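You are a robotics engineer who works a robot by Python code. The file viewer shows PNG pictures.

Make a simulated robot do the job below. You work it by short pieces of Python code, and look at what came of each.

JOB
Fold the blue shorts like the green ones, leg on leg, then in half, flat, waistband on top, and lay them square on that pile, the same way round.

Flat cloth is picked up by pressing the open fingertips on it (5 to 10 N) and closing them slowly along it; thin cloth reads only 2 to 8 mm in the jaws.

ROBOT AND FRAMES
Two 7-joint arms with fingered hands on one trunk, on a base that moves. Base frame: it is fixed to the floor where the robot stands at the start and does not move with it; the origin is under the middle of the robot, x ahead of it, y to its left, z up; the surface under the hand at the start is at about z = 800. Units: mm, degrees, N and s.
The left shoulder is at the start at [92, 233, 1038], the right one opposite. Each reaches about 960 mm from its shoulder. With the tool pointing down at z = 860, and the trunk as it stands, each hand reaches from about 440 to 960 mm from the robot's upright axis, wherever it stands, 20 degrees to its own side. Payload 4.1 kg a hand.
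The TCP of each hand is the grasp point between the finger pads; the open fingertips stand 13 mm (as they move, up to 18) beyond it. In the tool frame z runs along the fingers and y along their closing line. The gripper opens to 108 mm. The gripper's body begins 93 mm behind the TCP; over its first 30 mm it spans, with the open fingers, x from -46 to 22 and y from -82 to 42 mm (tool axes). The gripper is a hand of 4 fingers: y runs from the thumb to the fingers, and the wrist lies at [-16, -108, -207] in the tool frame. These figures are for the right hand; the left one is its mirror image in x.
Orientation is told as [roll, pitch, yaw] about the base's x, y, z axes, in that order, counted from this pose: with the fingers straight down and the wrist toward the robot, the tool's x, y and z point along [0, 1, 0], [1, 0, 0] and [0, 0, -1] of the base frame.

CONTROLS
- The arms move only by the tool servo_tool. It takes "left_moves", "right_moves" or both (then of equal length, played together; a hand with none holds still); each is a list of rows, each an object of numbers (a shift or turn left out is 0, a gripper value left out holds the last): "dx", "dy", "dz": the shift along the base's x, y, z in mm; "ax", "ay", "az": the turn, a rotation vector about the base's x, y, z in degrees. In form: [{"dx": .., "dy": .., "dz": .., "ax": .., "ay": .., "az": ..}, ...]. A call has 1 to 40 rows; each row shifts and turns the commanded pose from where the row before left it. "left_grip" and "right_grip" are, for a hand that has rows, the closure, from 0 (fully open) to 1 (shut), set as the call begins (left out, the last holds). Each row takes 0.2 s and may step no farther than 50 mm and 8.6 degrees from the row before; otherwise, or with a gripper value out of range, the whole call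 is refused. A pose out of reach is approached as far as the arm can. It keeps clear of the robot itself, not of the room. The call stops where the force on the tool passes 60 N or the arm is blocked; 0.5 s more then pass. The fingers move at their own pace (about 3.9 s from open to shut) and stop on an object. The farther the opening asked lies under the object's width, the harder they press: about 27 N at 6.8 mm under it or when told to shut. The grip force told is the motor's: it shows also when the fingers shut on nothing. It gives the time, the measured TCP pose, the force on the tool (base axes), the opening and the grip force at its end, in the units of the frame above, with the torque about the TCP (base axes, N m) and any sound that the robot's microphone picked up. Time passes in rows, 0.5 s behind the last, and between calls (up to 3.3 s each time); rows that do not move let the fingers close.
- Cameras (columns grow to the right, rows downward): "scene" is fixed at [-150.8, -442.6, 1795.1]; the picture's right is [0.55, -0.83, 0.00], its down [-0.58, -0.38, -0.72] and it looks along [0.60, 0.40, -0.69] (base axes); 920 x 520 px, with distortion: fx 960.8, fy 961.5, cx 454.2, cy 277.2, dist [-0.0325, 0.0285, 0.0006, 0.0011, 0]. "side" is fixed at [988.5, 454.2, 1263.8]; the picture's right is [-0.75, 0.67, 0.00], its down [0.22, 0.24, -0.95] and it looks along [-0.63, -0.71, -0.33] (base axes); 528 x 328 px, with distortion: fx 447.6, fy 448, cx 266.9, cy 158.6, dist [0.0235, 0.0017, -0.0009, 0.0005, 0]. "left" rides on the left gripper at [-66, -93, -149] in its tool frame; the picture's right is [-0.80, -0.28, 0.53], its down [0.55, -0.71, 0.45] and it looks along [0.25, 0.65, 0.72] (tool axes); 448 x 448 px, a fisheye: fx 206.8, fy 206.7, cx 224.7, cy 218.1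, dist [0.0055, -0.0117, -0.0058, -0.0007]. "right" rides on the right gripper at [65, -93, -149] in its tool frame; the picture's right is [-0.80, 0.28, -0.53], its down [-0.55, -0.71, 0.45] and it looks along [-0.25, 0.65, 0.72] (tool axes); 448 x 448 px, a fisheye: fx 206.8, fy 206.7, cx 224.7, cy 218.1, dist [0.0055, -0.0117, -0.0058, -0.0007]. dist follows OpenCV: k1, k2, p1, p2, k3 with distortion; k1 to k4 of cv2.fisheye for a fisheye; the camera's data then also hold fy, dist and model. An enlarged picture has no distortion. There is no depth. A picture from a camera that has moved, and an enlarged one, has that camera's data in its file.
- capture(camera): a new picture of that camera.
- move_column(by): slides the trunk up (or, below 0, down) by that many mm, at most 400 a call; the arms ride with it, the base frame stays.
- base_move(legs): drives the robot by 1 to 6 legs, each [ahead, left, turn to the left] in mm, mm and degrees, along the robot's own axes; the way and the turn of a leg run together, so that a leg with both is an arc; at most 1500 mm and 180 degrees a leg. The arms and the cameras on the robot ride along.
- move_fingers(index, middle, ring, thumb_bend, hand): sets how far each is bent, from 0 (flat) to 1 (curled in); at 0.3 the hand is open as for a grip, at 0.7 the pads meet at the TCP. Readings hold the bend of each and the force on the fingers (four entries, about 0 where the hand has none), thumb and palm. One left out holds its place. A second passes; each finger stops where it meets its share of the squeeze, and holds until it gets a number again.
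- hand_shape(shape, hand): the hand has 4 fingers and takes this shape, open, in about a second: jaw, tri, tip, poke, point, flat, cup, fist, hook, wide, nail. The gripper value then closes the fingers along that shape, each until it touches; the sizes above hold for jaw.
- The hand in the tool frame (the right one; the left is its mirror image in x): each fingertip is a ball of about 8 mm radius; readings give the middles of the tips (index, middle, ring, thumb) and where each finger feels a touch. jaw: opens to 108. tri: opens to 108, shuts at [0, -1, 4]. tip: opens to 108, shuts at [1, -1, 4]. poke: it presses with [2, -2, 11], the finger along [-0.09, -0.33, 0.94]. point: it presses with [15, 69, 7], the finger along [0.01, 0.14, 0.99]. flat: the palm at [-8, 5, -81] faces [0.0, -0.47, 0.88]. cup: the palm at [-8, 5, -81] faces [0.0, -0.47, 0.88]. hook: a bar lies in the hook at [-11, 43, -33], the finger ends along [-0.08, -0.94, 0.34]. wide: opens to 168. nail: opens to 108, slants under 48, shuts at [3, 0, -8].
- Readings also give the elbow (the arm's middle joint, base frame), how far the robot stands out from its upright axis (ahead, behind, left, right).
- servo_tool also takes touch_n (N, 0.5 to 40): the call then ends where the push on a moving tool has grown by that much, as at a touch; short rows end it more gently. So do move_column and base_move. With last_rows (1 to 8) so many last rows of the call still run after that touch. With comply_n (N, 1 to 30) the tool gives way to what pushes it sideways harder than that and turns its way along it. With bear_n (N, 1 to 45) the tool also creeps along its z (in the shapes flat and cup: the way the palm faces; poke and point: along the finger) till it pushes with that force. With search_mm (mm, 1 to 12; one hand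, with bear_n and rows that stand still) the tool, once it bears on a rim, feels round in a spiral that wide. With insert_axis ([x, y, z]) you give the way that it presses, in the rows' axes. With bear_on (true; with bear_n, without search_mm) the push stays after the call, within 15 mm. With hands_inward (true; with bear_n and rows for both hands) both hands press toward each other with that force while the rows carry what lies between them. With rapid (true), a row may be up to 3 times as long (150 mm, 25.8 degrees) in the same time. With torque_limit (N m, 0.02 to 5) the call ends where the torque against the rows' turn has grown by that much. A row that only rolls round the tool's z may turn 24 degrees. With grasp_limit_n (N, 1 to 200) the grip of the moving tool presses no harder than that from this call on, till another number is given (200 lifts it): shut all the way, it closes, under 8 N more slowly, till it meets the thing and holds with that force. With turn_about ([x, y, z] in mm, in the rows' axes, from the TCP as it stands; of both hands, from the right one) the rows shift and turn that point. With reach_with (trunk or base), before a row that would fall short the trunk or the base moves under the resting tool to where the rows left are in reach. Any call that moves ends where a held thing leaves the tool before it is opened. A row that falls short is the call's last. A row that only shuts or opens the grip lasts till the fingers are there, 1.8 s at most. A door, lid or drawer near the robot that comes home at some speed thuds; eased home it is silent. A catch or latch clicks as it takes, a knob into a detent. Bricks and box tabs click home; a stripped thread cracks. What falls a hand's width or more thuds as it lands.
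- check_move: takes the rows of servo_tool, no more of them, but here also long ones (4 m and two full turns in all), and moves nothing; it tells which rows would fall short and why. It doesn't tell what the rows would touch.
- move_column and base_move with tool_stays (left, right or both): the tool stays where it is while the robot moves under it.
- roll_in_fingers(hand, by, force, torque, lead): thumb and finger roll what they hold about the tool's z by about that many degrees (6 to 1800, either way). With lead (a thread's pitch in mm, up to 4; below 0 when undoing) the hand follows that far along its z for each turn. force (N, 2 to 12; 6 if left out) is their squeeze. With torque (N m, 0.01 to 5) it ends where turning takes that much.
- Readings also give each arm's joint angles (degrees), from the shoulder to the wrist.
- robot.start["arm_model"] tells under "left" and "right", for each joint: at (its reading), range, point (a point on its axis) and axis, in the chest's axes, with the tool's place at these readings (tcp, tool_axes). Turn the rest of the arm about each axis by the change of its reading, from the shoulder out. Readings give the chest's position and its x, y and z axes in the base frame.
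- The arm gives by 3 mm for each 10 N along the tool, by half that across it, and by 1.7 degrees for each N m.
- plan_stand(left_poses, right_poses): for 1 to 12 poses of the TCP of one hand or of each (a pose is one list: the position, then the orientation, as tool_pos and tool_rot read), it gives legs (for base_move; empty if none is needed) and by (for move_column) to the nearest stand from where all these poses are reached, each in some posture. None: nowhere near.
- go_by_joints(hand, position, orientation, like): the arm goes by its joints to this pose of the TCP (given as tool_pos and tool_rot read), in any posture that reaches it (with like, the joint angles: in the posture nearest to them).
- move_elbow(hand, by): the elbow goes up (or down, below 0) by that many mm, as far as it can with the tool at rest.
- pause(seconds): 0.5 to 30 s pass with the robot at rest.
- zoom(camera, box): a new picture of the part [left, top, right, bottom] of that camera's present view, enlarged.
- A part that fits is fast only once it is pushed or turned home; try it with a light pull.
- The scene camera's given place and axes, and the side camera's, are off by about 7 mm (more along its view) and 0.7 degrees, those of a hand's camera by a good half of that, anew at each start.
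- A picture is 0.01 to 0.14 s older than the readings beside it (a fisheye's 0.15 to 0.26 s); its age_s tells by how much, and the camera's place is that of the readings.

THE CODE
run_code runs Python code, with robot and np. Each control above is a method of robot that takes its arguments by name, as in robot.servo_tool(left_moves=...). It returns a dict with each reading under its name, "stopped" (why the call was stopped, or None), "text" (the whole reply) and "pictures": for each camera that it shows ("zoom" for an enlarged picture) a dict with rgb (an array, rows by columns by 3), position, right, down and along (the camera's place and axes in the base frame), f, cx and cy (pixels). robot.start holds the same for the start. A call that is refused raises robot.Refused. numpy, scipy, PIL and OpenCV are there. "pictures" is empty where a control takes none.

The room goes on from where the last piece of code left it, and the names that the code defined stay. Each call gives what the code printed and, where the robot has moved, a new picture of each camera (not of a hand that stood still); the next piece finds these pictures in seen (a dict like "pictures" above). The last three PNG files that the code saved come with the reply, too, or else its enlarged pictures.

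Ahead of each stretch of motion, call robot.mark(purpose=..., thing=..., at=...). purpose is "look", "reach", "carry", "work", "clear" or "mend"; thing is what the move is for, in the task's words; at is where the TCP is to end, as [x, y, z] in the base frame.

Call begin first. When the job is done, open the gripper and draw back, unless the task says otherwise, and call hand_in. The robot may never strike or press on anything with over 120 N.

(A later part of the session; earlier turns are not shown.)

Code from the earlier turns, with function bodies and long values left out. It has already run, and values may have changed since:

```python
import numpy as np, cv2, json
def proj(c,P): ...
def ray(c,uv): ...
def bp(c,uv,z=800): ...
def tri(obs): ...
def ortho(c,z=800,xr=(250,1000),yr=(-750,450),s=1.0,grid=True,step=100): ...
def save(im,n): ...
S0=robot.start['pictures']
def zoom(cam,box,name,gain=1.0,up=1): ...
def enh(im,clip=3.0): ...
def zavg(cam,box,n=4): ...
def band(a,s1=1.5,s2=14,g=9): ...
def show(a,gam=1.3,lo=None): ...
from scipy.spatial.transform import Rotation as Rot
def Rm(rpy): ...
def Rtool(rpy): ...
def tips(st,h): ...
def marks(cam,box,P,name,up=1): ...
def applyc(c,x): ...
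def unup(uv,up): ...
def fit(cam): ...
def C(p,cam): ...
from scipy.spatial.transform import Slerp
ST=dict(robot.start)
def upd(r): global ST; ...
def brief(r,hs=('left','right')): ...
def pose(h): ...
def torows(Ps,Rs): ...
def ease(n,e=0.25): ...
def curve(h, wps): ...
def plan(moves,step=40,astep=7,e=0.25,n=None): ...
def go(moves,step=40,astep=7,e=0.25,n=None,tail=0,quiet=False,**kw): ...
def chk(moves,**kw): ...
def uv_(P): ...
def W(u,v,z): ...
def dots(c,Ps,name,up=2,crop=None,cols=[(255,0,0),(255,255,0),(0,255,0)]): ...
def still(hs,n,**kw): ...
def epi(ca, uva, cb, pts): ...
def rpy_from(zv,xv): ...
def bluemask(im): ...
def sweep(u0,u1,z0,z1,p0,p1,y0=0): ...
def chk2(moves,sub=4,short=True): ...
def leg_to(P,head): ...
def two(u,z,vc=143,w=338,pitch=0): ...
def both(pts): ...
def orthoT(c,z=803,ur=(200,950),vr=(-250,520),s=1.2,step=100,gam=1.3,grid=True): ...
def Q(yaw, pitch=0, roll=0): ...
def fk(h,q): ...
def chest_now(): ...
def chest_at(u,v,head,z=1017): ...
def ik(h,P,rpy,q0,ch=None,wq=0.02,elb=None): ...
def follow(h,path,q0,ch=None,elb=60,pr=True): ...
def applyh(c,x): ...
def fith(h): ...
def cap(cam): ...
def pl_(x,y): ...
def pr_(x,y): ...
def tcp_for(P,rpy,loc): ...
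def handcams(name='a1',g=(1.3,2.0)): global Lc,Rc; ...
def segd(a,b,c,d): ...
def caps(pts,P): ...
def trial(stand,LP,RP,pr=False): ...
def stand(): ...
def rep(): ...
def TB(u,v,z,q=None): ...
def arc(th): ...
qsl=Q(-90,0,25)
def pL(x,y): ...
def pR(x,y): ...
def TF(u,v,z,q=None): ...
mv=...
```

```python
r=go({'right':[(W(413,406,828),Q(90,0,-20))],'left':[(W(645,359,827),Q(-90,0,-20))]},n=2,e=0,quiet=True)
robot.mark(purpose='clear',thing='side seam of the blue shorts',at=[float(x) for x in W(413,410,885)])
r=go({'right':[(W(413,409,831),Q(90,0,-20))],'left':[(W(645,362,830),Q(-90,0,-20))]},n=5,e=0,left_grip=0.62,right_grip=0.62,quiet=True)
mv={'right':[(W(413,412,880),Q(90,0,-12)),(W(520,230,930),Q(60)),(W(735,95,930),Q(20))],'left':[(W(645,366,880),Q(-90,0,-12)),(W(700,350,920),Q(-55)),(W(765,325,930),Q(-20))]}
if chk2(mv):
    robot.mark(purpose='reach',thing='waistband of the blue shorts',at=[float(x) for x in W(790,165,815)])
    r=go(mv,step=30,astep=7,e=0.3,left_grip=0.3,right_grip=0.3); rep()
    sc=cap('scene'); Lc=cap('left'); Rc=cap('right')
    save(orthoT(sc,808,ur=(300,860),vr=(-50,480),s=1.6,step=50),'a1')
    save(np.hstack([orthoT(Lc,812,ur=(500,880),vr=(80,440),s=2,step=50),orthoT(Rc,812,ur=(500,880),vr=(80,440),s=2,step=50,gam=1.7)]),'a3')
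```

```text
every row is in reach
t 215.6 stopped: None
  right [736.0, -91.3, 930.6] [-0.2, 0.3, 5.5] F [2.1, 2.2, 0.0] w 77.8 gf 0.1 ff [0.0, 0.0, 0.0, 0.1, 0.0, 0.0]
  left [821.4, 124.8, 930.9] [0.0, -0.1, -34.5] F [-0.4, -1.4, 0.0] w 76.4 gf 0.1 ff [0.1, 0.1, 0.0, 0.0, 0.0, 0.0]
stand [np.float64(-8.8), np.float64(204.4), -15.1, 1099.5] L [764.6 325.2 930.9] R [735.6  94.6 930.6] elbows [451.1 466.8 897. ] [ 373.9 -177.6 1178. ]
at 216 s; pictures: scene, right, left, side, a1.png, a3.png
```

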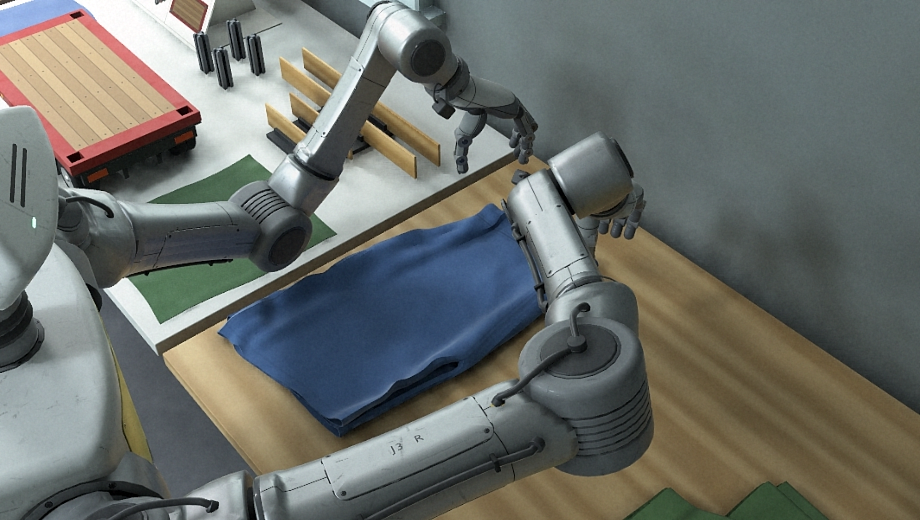

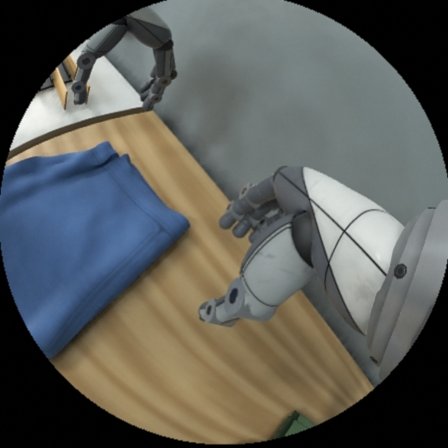

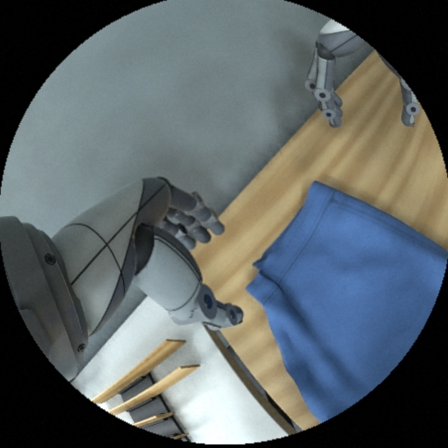

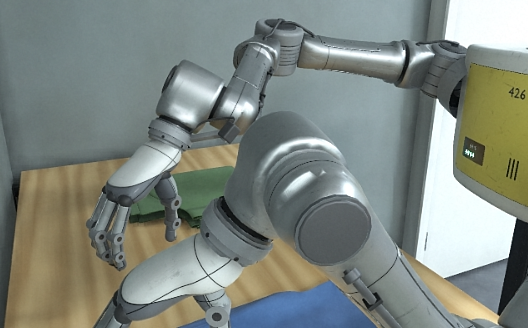

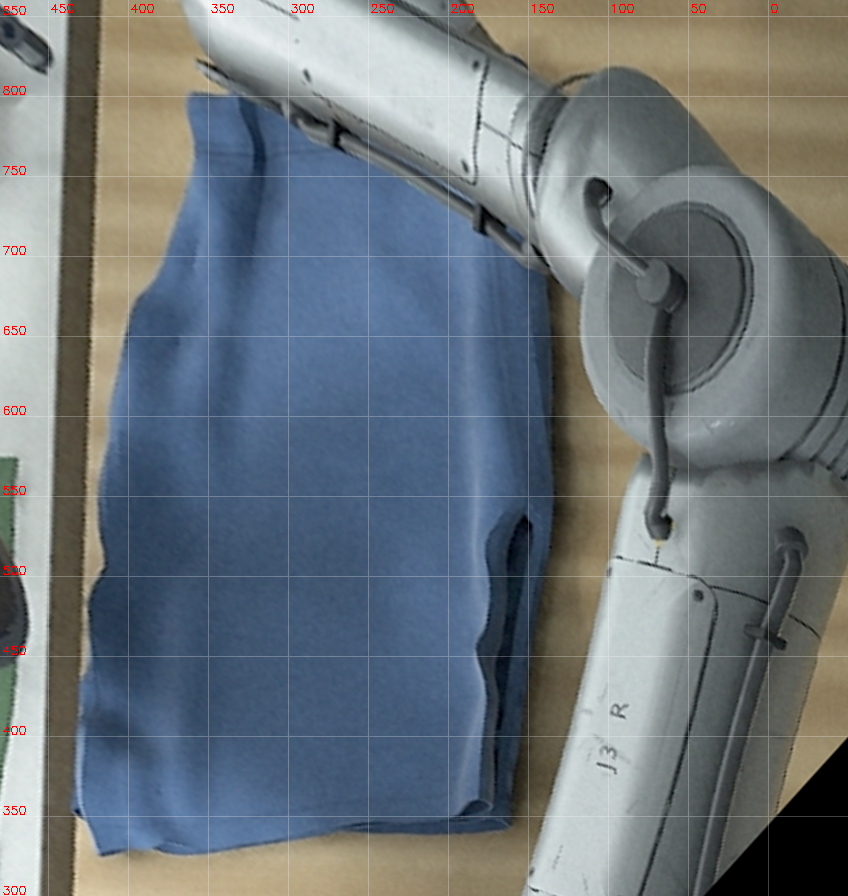

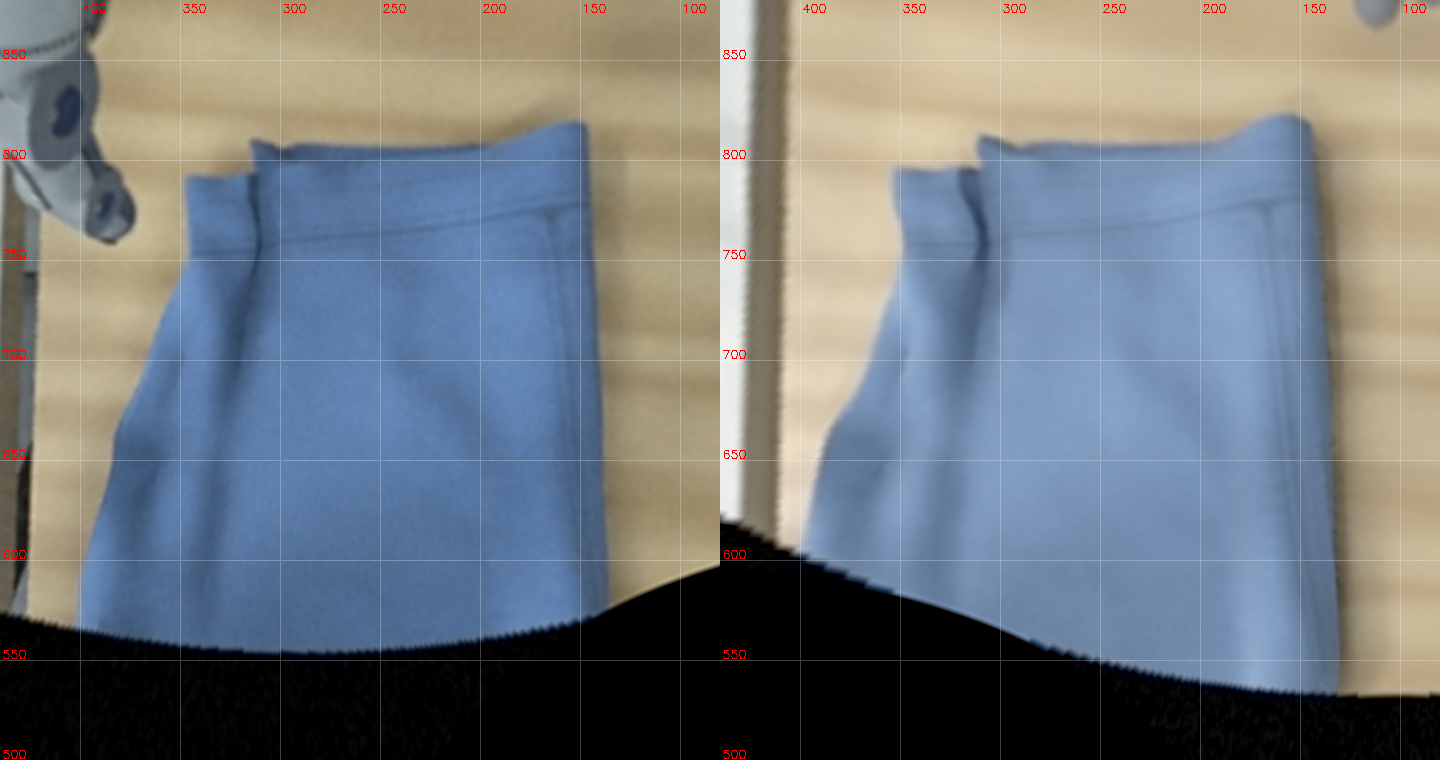

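```python
print(ST['left_joint angles'],ST['right_joint angles'])
qL=Q(-10,0,-12); qR=Q(10,0,12)
pl_now=pose('left')
pth=[(pl_now[0],pl_now[1]),(W(803,293,816),qL),(W(660,293,950),qL)]
print('present branch'); follow('left',pth,ST['left_joint angles'],elb=100)
print('first branch'); follow('left',pth,[78,45,-60,80,65,-70,50],elb=100)
for e in (0,60,120,180):
    q,err,pts=ik('left',pl_now[0],pl_now[1],np.array(ST['left_joint angles']),wq=0.001,elb=e); print(e,np.round(q),round(err,1),uv_(pts[3]))
print('green cloth corners',[np.round(np.array(x)) for x in [(336,234),(161,322)]]); d=np.abs(seen['scene']['rgb'].astype(int)-S0['scene']['rgb']).sum(-1); save(np.clip(d*2,0,255).astype(np.uint8),'a1')
```

```text
[45.9, 26.3, 17.6, 90.9, -157.0, 104.6, 172.6] [96.3, 29.4, -88.5, 82.9, 73.7, -49.5, 48.5]
present branch
left [764.6 325.2 930.9] [  46   25   19   90 -159  105  171] err 0.2 elbow [452. 459. 894.] wrist [ 668.  378. 1138.]
left [803. 293. 816.] [  40   14   28   80 -163   86  171] err 11.1 elbow [412. 411. 839.] wrist [ 702.  381. 1008.]
left [660. 293. 950.] [  39    7   35  116 -163  114  171] err 35.9 elbow [394. 378. 824.] wrist [ 555.  396. 1119.]
first branch
left [764.6 325.2 930.9] [ 83  74 -86 107  65 -52  58] err 0.0 elbow [ 443.  633. 1181.] wrist [ 668.  378. 1138.]
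left [803. 293. 816.] [  86   64 -112   95   47  -27   93] err 0.0 elbow [ 478.  582. 1165.] wrist [ 699.  370. 1011.]
left [660. 293. 950.] [ 88  83 -94 129  53 -52  92] err 0.0 elbow [ 403.  670. 1210.] wrist [ 556.  370. 1145.]
0 [  46.   25.   19.   90. -159.  105.  171.] 0.1 [452.2 458.8 893.8]
60 [  46.   25.   19.   90. -159.  105.  171.] 0.1 [452.2 458.8 893.8]
120 [  46.   25.   19.   90. -159.  105.  171.] 0.2 [452.3 458.8 893.9]
180 [  46.   25.   19.   90. -159.  105.  171.] 0.2 [452.3 458.9 893.9]
green cloth corners [array([336, 234]), array([161, 322])]
at 216 s; pictures: a1.png
```

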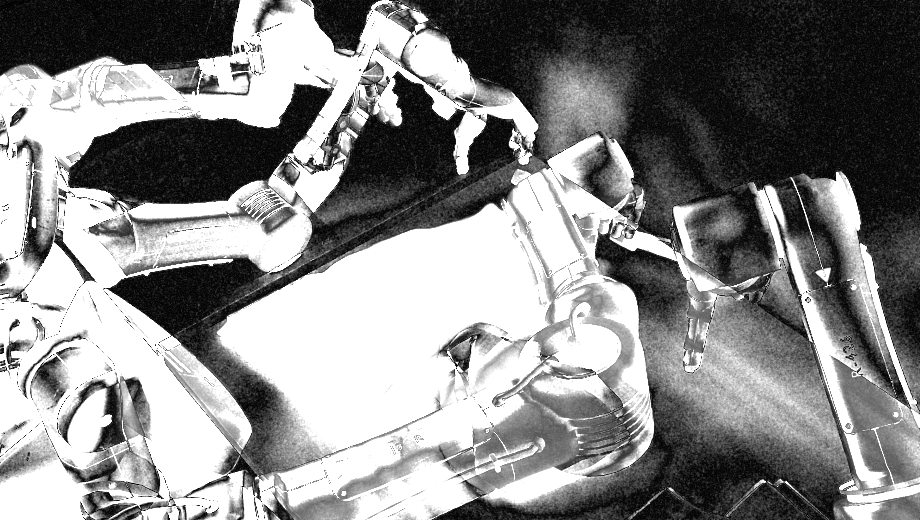

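```python
cp,cR=chest_now()
for mid_,end_ in [((W(720,340,1060),Q(-35)),(W(700,320,1000),Q(-20))),((W(700,380,1100),Q(-45)),(W(660,340,1020),Q(-25)))]:
    p0=pose('left'); sl=Slerp([0,1],Rot.from_euler('xyz',[p0[1],mid_[1]],degrees=True))
    o=follow('left',[(p0[0]+(mid_[0]-p0[0])*t,sl(t).as_euler('xyz',degrees=True)) for t in (0.33,0.66,1)],ST['left_joint angles'],elb=100)
    qa=o[-1][0]; qb,e,_=ik('left',*end_,np.array([83,74,-86,107,65,-52,58.]),elb=100); print(np.round(qb),e)
    for t in np.linspace(0,1,7):
        p,R,pts=fk('left',qa+(qb-qa)*t); print('   ',uv_(cp+cR@p),uv_(cp+cR@pts[3]))
```

```text
left [749.9 330.1 973.5] [  49   30   17   90 -151  109  171] err 0.1 elbow [466. 480. 921.] wrist [ 658.  391. 1180.]
left [ 735.1  335.  1016.1] [  52   34   15   90 -144  112  171] err 0.1 elbow [477. 498. 953.] wrist [ 649.  403. 1223.]
left [ 720.  340. 1060.] [  56   39   13   88 -136  114  171] err 0.1 elbow [487. 516. 989.] wrist [ 641.  415. 1267.]
[ 84.  80. -77. 119.  69. -63.  61.] 0.002430905607303683
    [ 720.1  340.  1060.1] [486.6 515.6 988.6]
    [ 667.5  209.  1166.3] [ 492.2  536.6 1033.2]
    [ 560.7  127.8 1263.4] [ 490.4  558.6 1075.5]
    [ 526.8  104.4 1350.6] [ 481.6  581.9 1114.4]
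    [ 619.2  106.5 1356.8] [ 466.   606.7 1149. ]
    [ 733.1  167.5 1210.8] [ 443.9  632.8 1178.5]
    [ 700.  320. 1000.] [ 415.7  659.6 1202. ]
left [743.3 343.3 986.7] [  49   34   15   90 -144  108  171] err 0.1 elbow [466. 506. 936.] wrist [ 656.  409. 1194.]
left [ 721.9  361.4 1042.5] [  53   45   10   87 -128  108  171] err 0.1 elbow [472. 554. 988.] wrist [ 645.  439. 1250.]
left [ 700.  380. 1100.] [  59   62   -8   82 -102   98  171] err 0.2 elbow [ 454.  625. 1077.] wrist [ 635.  468. 1307.]
[ 82.  87. -71. 126.  74. -63.  55.] 0.0036433776612342234
    [ 700.1  380.1 1100.1] [ 453.9  624.8 1077.1]
    [ 646.5  261.9 1187.1] [ 449.6  633.5 1104.7]
    [ 586.8  193.8 1287.2] [ 442.1  643.  1130.3]
    [ 595.8  176.7 1362.3] [ 431.5  653.4 1153.5]
    [ 674.5  191.3 1342.3] [ 418.1  664.6 1174.2]
    [ 728.9  242.  1200.1] [ 402.   676.6 1191.9]
    [ 660.  340. 1020.] [ 383.4  689.2 1206.6]
at 216 s; pictures: none, as the robot has not moved
```

```python
mv={'left':[(W(700,380,1100),Q(-45))]}
if chk2(mv):
    robot.mark(purpose='mend',thing='left arm posture, elbow up for the waistband',at=[float(x) for x in W(700,325,990)])
    r=go(mv,step=30,astep=6,e=0.3); rep(); print(ST['left_joint angles'])
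    try:
        r=upd(robot.go_by_joints(hand='left',position=[float(x) for x in W(700,325,990)],orientation=[float(x) for x in Q(-15,0,-6)],like=[84.,80,-80,117,66,-58,66])); brief(r); rep(); print(ST['left_joint angles'])
    except robot.Refused as e: print('refused',e)
```

```text
every row is in reach
t 217.6 stopped: None
  left [772.7, 194.7, 1099.4] [0.1, 0.1, -59.6] F [-0.3, -0.8, 0.4] w 76.4 gf 0.1 ff [0.0, 0.1, 0.0, 0.0, 0.0, 0.0]
stand [np.float64(-8.8), np.float64(204.4), -15.1, 1099.4] L [ 700.   380.7 1099.4] R [735.7  95.  930.3] elbows [ 474.7  572.  1034. ] [ 374.9 -177.3 1178. ]
[57.5, 50.3, 9.0, 83.7, -117.8, 112.1, 166.3]
t 221.8 stopped: None
  left [758.7, 141.3, 989.6] [-6.1, -1.6, -29.6] F [0.6, -1.9, 0.5] w 76.4 gf 0.0 ff [0.0, 0.0, 0.0, 0.0, 0.0, 0.1]
  right [736.2, -90.7, 930.4] [-0.2, 0.5, 5.3] F [-0.2, 2.0, 1.6] w 77.8 gf 0.0 ff [0.0, 0.0, 0.0, 0.1, 0.0, 0.0]
stand [np.float64(-8.8), np.float64(204.4), -15.1, 1099.2] L [699.7 325.5 989.6] R [735.6  95.2 930.4] elbows [ 399.8  674.6 1195. ] [ 374.6 -176.4 1180. ]
[80.6, 83.2, -75.8, 121.5, 66.5, -58.4, 68.3]
at 222 s; pictures: scene, left, side
```

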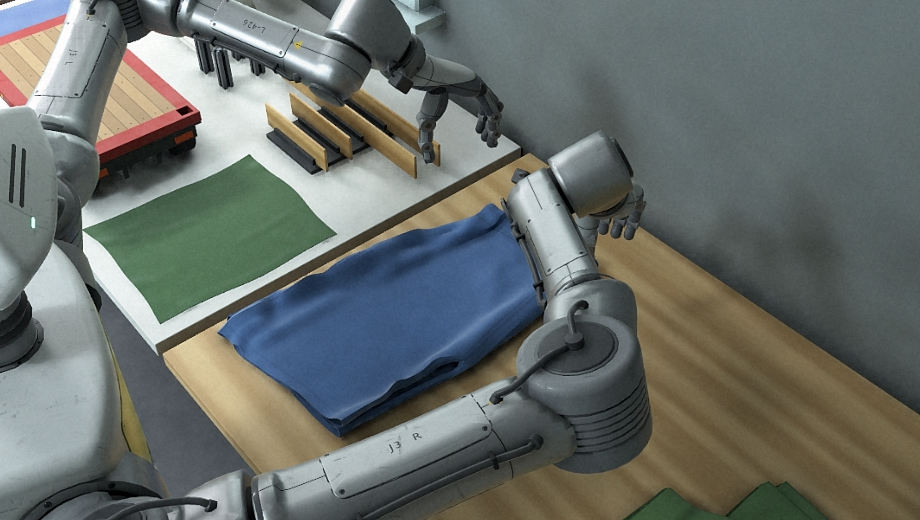

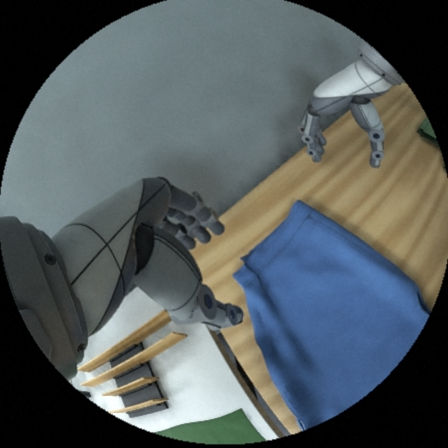

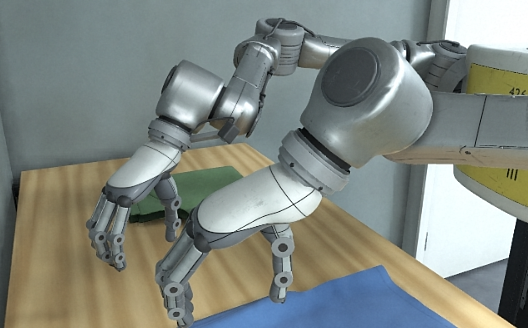

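```python
thR=(-3.3,-39.5,3.0)
def TR_(u,v,z,q=None): q=qR if q is None else q; return (tcp_for(W(u,v,z),q,thR),q)
m1={'right':[TR_(772,195,870),TR_(776,214,840),TR_(776,214,816)]}
m2={'right':[TR_(777,180,816)]}
if chk2({'right':m1['right']+m2['right']}):
    robot.mark(purpose='work',thing='upper waist layer of the blue shorts, evened with the lower',at=[float(x) for x in m2['right'][0][0]])
    r=go(m1,step=16,e=0.35,right_grip=0.42); print([uv_(t) for t in tips(ST,'right')])
    La=cap('left')
    r=go(m2,step=6,e=0.2); print([uv_(t) for t in tips(ST,'right')]); rep()
    Lc=cap('left'); Rc=cap('right')
    save(np.hstack([orthoT(La,812,ur=(500,880),vr=(80,440),s=2,step=50),orthoT(Lc,812,ur=(500,880),vr=(80,440),s=2,step=50)]),'a3')
```

```text
every row is in reach
t 225.8 stopped: None
  right [846.4, 14.0, 820.5] [11.7, -2.3, -4.4] F [0.7, 1.3, 2.1] w 62.7 gf 0.0 ff [0.0, 0.1, 0.0, 0.0, 0.0, 0.0]
[array([853.8, 239.6, 819.5]), array([857. , 222.5, 816.1]), array([860.5, 203.9, 816.9]), array([778.7, 214.2, 814.9])]
t 227.7 stopped: None
  right [836.2, -19.4, 821.5] [12.0, -1.9, -4.5] F [1.9, 2.6, 1.3] w 63.3 gf 0.1 ff [0.1, 0.0, 0.0, 0.0, 0.1, 0.1]
[array([852.2, 204.7, 820.3]), array([855.4, 187.6, 816.8]), array([858.8, 169. , 817.5]), array([777. , 179.4, 816.2])]
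stand [np.float64(-8.8), np.float64(204.4), -15.1, 1099.3] L [700.1 325.2 989.8] R [814.8 189.2 821.5] elbows [ 401.  674. 1195.] [ 399.   -33.8 1074. ]
at 228 s; pictures: scene, right, side, a3.png
```

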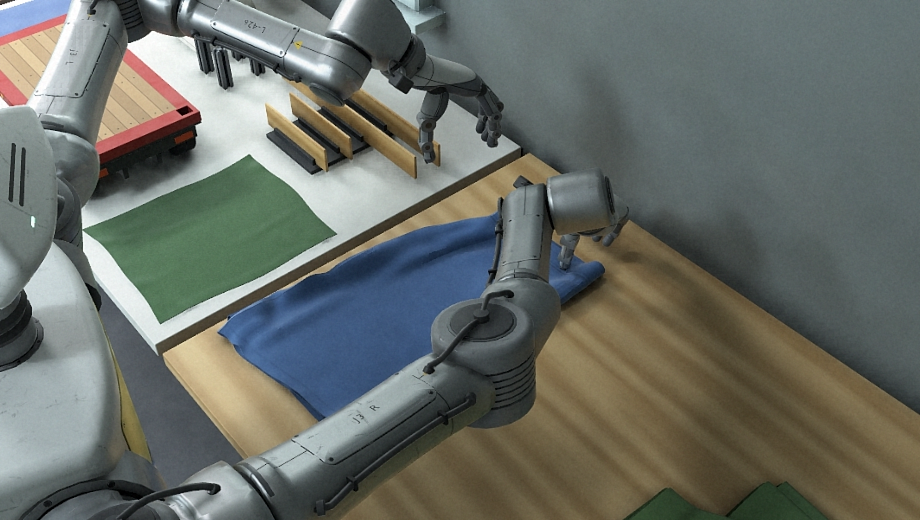

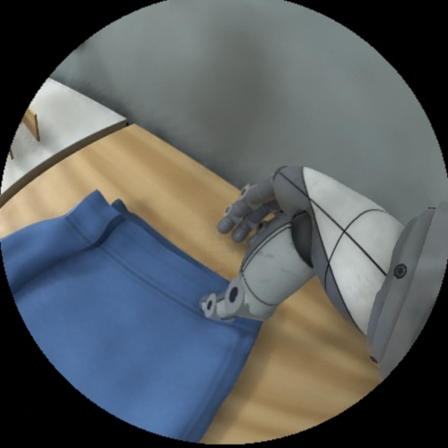

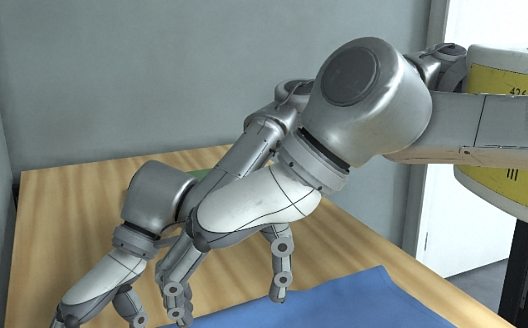

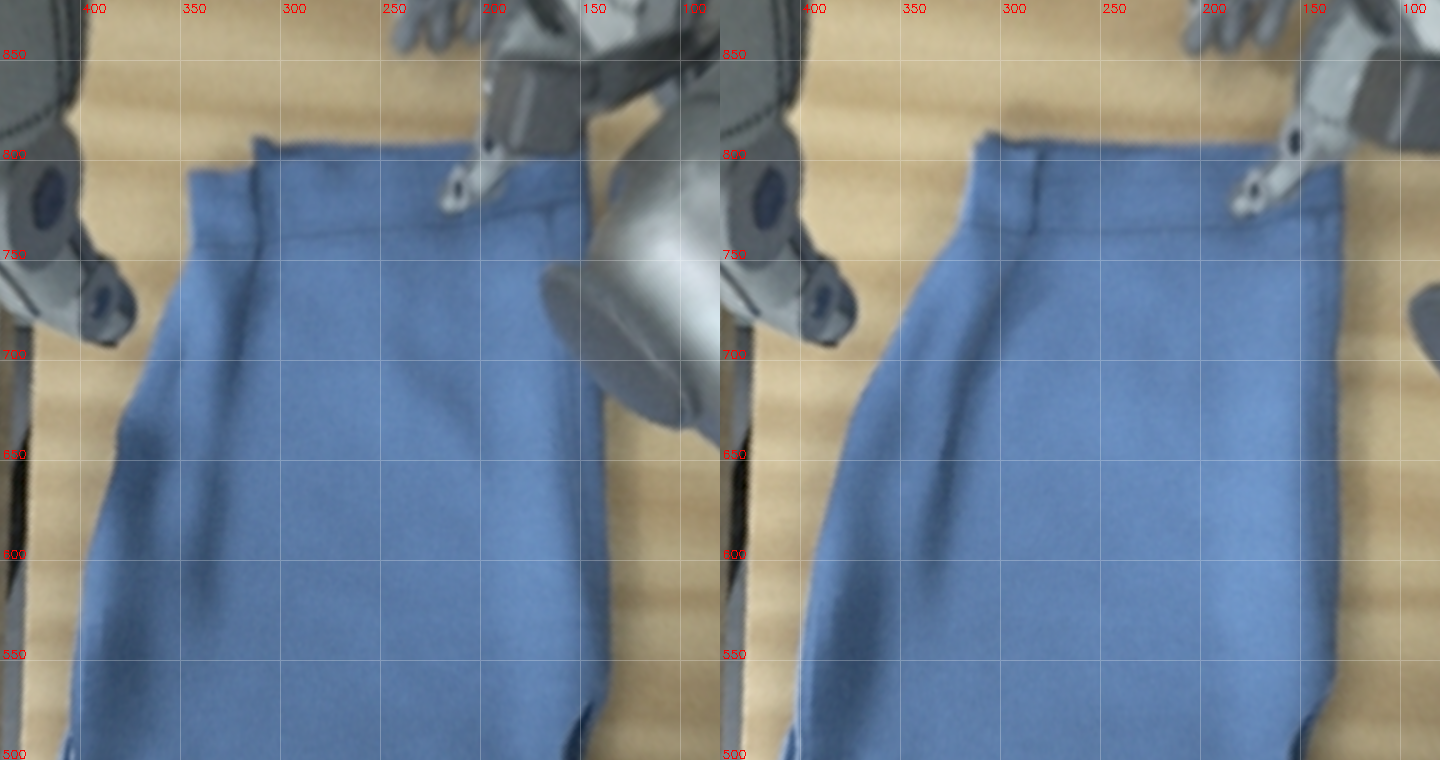

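```python
thL=(3.3,-39.5,3.0)
def TL_(u,v,z,q=None): q=qL if q is None else q; return (tcp_for(W(u,v,z),q,thL),q)
m1={'left':[TL_(760,305,890),TL_(770,294,848),TL_(771,293,816)],'right':[TR_(776,178,830),TR_(772,166,834),TR_(771,166,816)]}
if chk2(m1):
    robot.mark(purpose='reach',thing='waistband of the blue shorts',at=[float(x) for x in m1['left'][-1][0]])
    r=go(m1,step=20,e=0.35,left_grip=0.42); rep()
    robot.mark(purpose='work',thing='waistband of the blue shorts',at=[float(x) for x in W(780,290,815)])
    r=still(['left','right'],4,bear_n=5)
    print([uv_(t) for t in tips(ST,'right')]);print([uv_(t) for t in tips(ST,'left')]); print(ST['left_joint angles'],ST['right_joint angles'])
    handcams('a1',(1.5,1.7)); zz=zoom('scene',[470,170,650,300],'a2',1.6)
```

```text
every row is in reach
t 231.7 stopped: None
  left [854.4, 73.3, 822.1] [-11.7, -1.9, -24.1] F [0.7, -0.5, 0.4] w 61.6 gf 0.1 ff [0.1, 0.0, 0.1, 0.0, 0.0, 0.0]
  right [826.2, -31.8, 821.8] [11.6, -2.2, -5.0] F [1.5, 0.5, 0.9] w 63.0 gf 0.0 ff [0.0, 0.0, 0.0, 0.0, 0.0, 0.1]
stand [np.float64(-8.8), np.float64(204.4), -15.1, 1100.0] L [809.3 283.5 822.1] R [808.2 174.7 821.8] elbows [ 467.2  601.1 1090. ] [ 398.9  -61.7 1079. ]
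t 232.9 stopped: None
  left [854.1, 72.6, 818.8] [-11.6, -1.8, -24.1] F [1.0, 1.1, 3.0] w 62.4 gf 0.0 ff [0.0, 0.0, 0.0, 0.1, 0.0, 0.0]
  right [825.3, -31.3, 818.3] [11.6, -2.0, -5.0] F [0.7, 0.7, 3.4] w 63.0 gf 0.1 ff [0.0, 0.0, 0.0, 0.1, 0.0, 0.0]
[array([844.8, 190.1, 817.1]), array([847.8, 173. , 813.7]), array([851.1, 154.3, 814.6]), array([769.4, 165.5, 812.9])]
[array([846.2, 267.1, 817.2]), array([849.1, 284.5, 814.7]), array([852. , 303.2, 813.6]), array([770.8, 292. , 813.8])]
[67.7, 63.0, -80.4, 94.6, 51.4, -43.1, 74.3] [87.3, 7.7, -88.3, 50.6, 73.9, -38.2, 50.7]
at 233 s; pictures: scene, right, left, side, a1.png, a2.png
```

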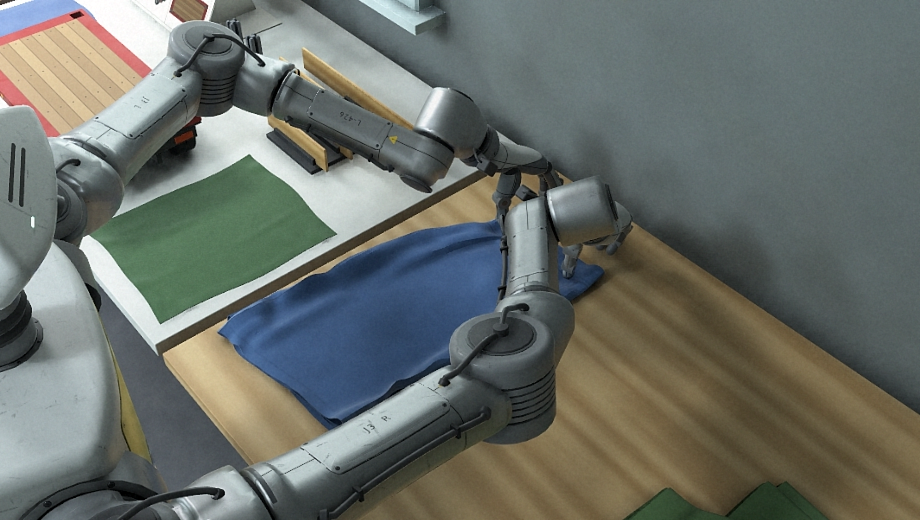

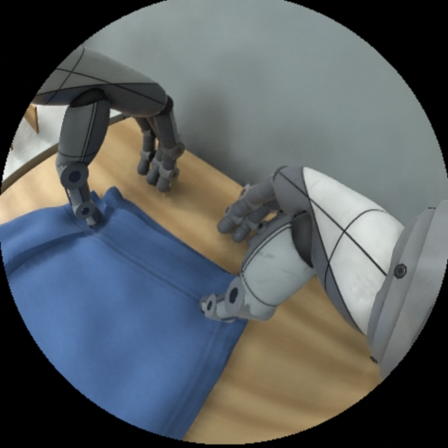

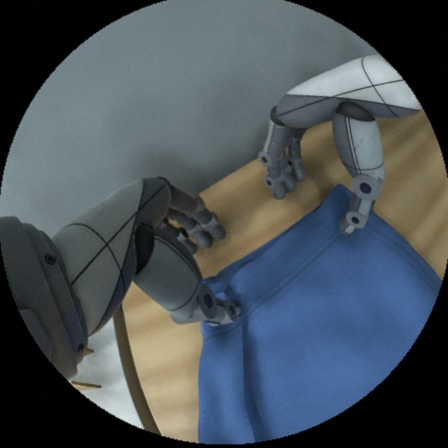

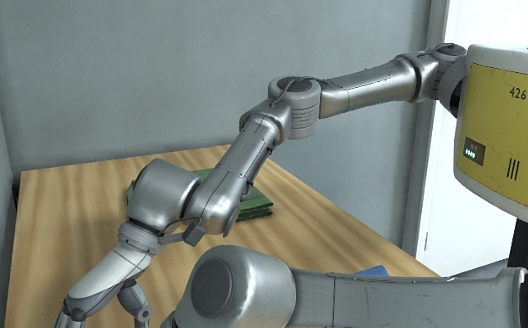

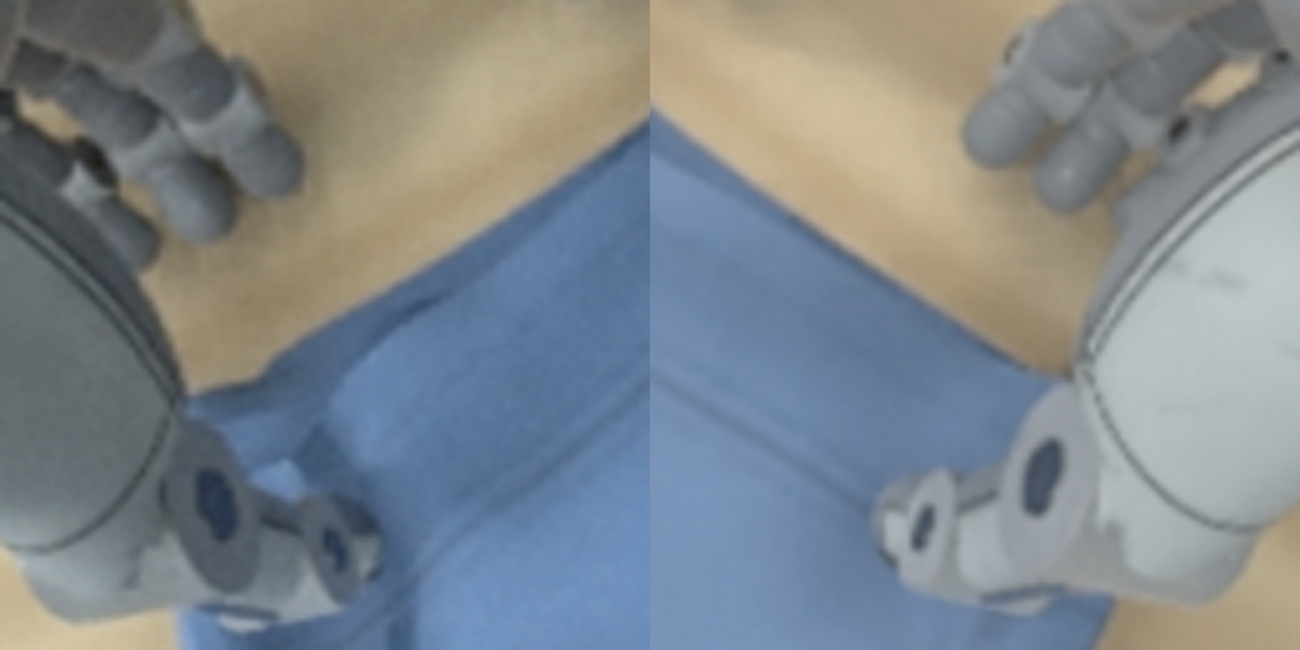

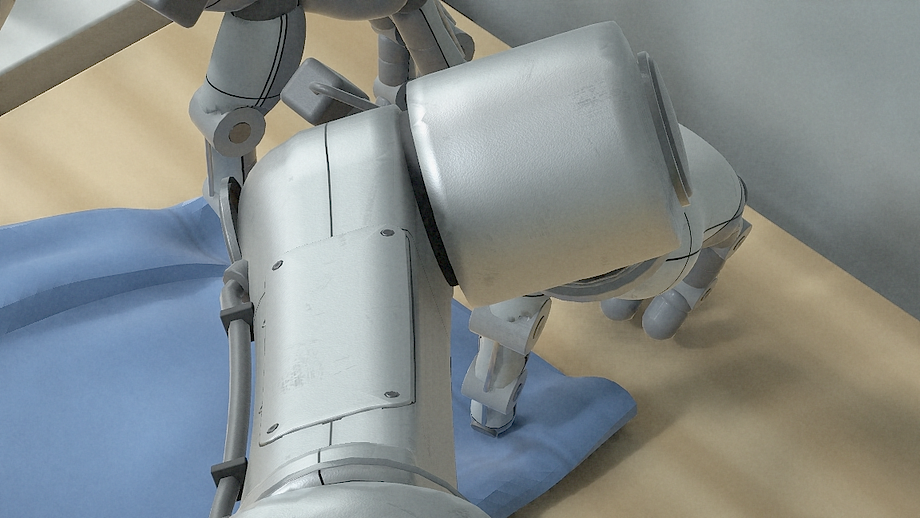

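```python
qL=Q(-10,3,-12); qR=Q(10,3,12)
def keep(h,q):
    t=tips(ST,h)[3]; return (tcp_for(t+np.array([0,0,-0.8]),q,ST[h+'_fingertips'][3]),q)
r=go({'left':[keep('left',qL)],'right':[keep('right',qR)]},n=2,e=0)
dl=-2.2*(Rtool(qL)[:,1]); dr=-2.2*(Rtool(qR)[:,1])
rows=lambda d:[dict(dx=float(d[0]),dy=float(d[1]))]*11+[dict(dx=0)]*3
r=upd(robot.servo_tool(left_moves=rows(dl),right_moves=rows(dr),bear_n=5,left_grip=1.0,right_grip=1.0)); brief(r)
print([uv_(t) for t in tips(ST,'right')]);print([uv_(t) for t in tips(ST,'left')])
Lc=cap('left'); Rc=cap('right')
save(np.hstack([cv2.resize(show(Lc['rgb'][150:350,170:420].astype(float),1.5),None,fx=3,fy=3,interpolation=cv2.INTER_CUBIC),cv2.resize(show(Rc['rgb'][150:350,30:280].astype(float),1.7),None,fx=3,fy=3,interpolation=cv2.INTER_CUBIC)]),'a1'); zz=zoom('scene',[470,170,650,300],'a2',1.6)
```

```text
t 233.8 stopped: None
  left [854.2, 72.1, 817.2] [-12.4, 0.8, -24.8] F [2.1, 1.2, 5.9] w 64.1 gf 0.1 ff [0.1, 0.0, 0.0, 0.0, 0.1, 0.0]
  right [826.1, -30.8, 815.9] [12.3, 0.8, -3.9] F [0.3, 0.1, 6.0] w 62.7 gf 0.0 ff [0.0, 0.1, 0.1, 0.1, 0.0, 0.0]
t 237.1 stopped: None
  left [831.9, 81.2, 818.4] [-12.5, 0.6, -24.8] F [1.3, -0.3, 5.0] w 0.0 gf 26.9 ff [0.0, 0.0, 0.0, 0.0, 0.0, 0.0]
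  right [801.3, -27.6, 817.6] [12.6, 0.4, -3.9] F [3.0, 0.2, 6.3] w 0.0 gf 27.0 ff [0.0, 0.0, 0.0, 0.1, 0.0, 0.0]
[array([783.8, 182.1, 815.8]), array([786.9, 164.2, 810.5]), array([789.4, 147. , 810.9]), array([773.1, 172.4, 813.9])]
[array([787.2, 275.3, 816.6]), array([790.7, 295. , 812. ]), array([792.3, 312.1, 812.3]), array([772.5, 286.7, 815.3])]
at 237 s; pictures: scene, right, left, side, a1.png, a2.png
```

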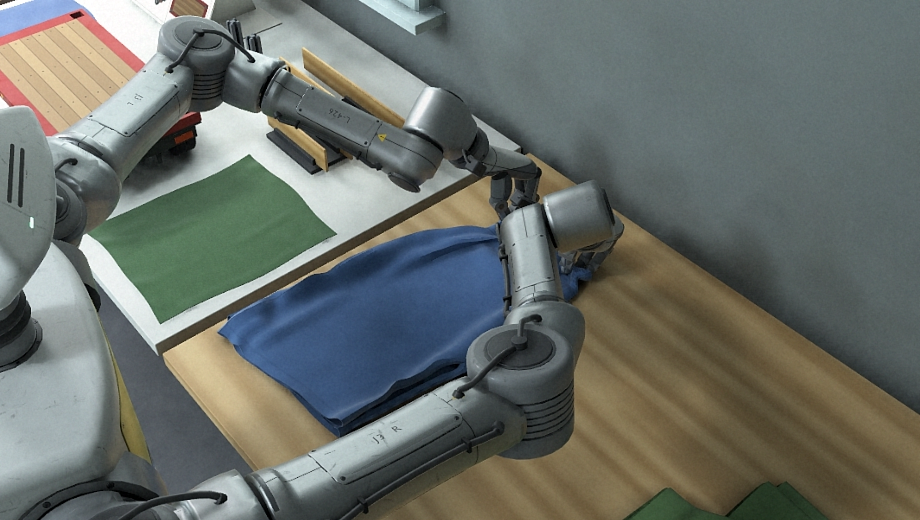

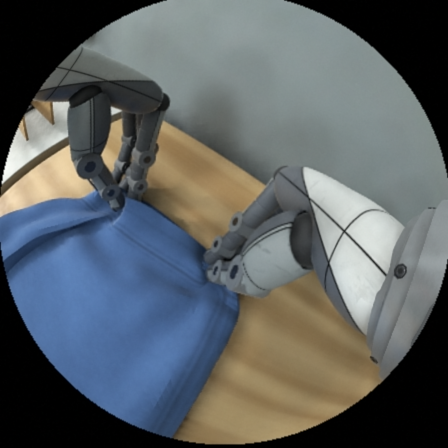

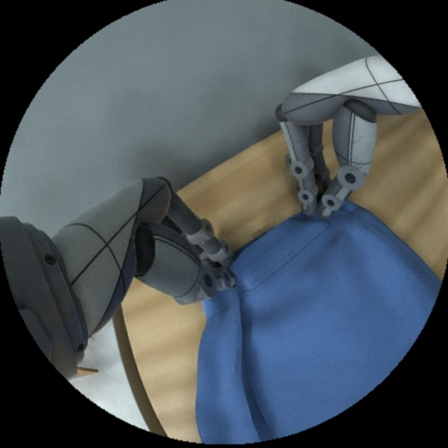

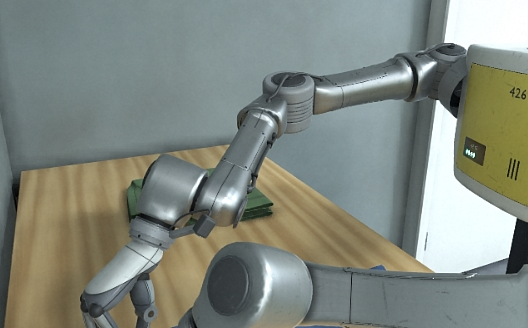

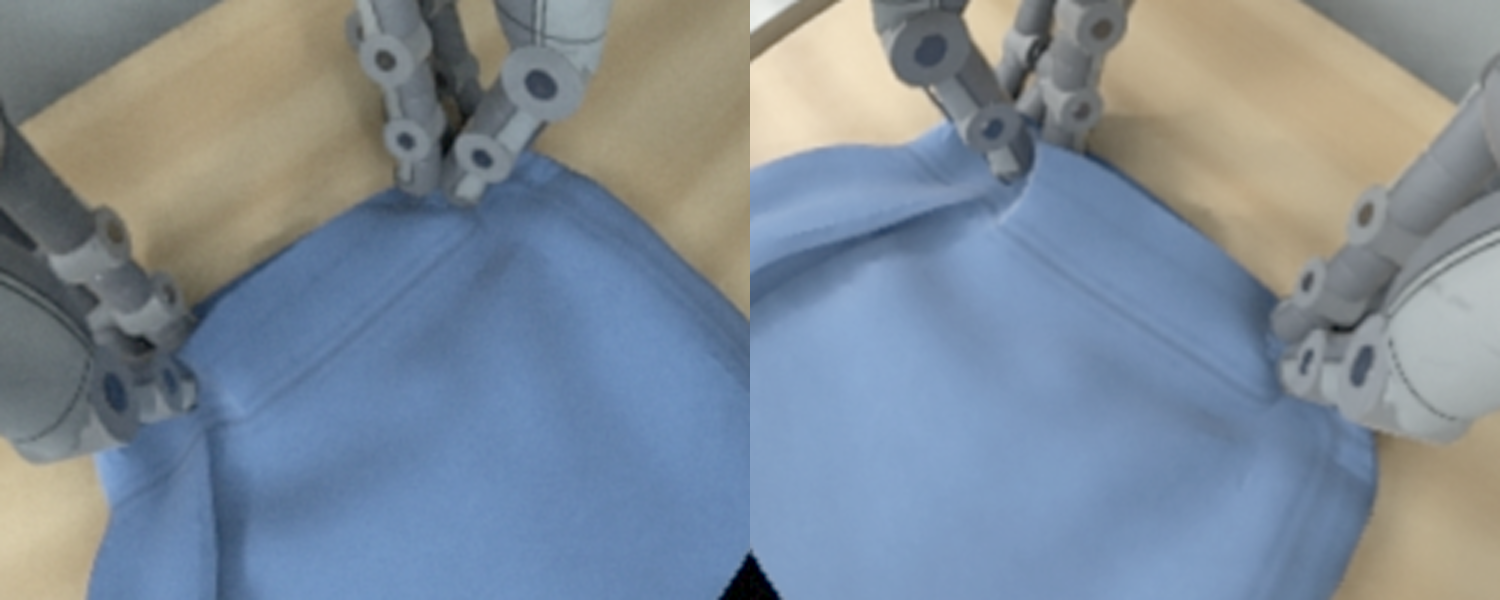

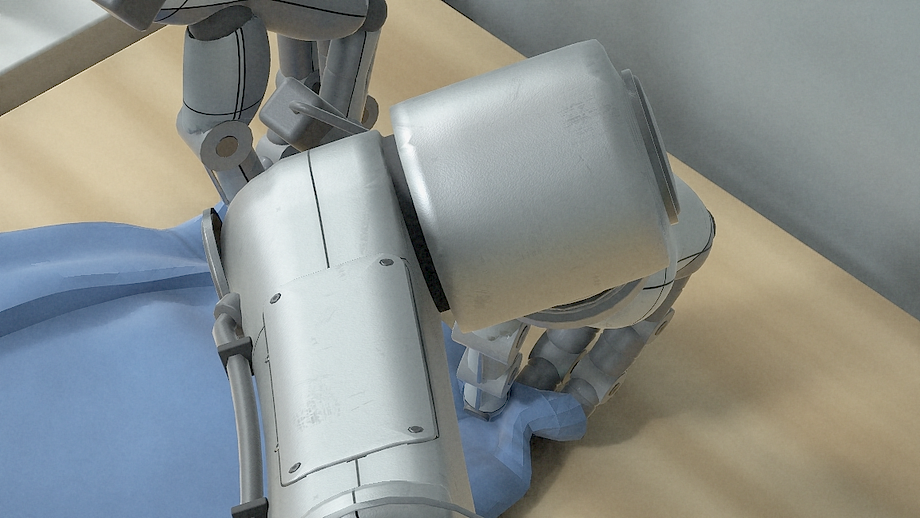

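```python
PL0=uv_(pose('left')[0]); PR0=uv_(pose('right')[0]); print(PL0,PR0)
def hf(u,z,p=0,dv=0): return (W(u+PL0[0]-PR0[0],PL0[1]+dv,z),Q(-10,p,-12)),(W(u,PR0[1]+dv,z),Q(10,p,12))
mv=both([hf(772,842,2),hf(735,885,0),hf(690,925,0)])
if chk2(mv):
    robot.mark(purpose='work',thing='blue shorts, folded in half',at=[float(x) for x in W(300,230,840)])
    r=go(mv,step=14,e=0.35); rep()
    Lc=cap('left'); Rc=cap('right')
    save(np.hstack([cv2.resize(show(Lc['rgb'][150:400,170:440].astype(float),1.5),None,fx=2.8,fy=2.8,interpolation=cv2.INTER_CUBIC),cv2.resize(show(Rc['rgb'][150:400,10:280].astype(float),1.7),None,fx=2.8,fy=2.8,interpolation=cv2.INTER_CUBIC)]),'a1'); zz=zoom('scene',[380,130,640,320],'a2',1.6)
```

```text
[785.6 285.5 818.4] [783.  172.5 817.6]
every row is in reach
t 240.9 stopped: None
  left [742.1, 105.2, 922.7] [-11.9, -1.7, -24.0] F [1.0, -0.8, -0.6] w 0.0 gf 27.4 ff [0.0, 0.0, 0.0, 0.0, 0.0, 0.1]
  right [711.4, -5.1, 922.2] [11.7, -1.7, -4.6] F [0.1, 2.1, -1.2] w 0.0 gf 27.1 ff [0.0, 0.1, 0.0, 0.1, 0.0, 0.1]
stand [np.float64(-8.8), np.float64(204.4), -15.1, 1097.3] L [692.6 286.4 922.7] R [690.3 172.  922.2] elbows [ 420.5  662.4 1150. ] [ 377.3 -178.8 1150. ]
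at 241 s; pictures: scene, right, left, side, a1.png, a2.png
```

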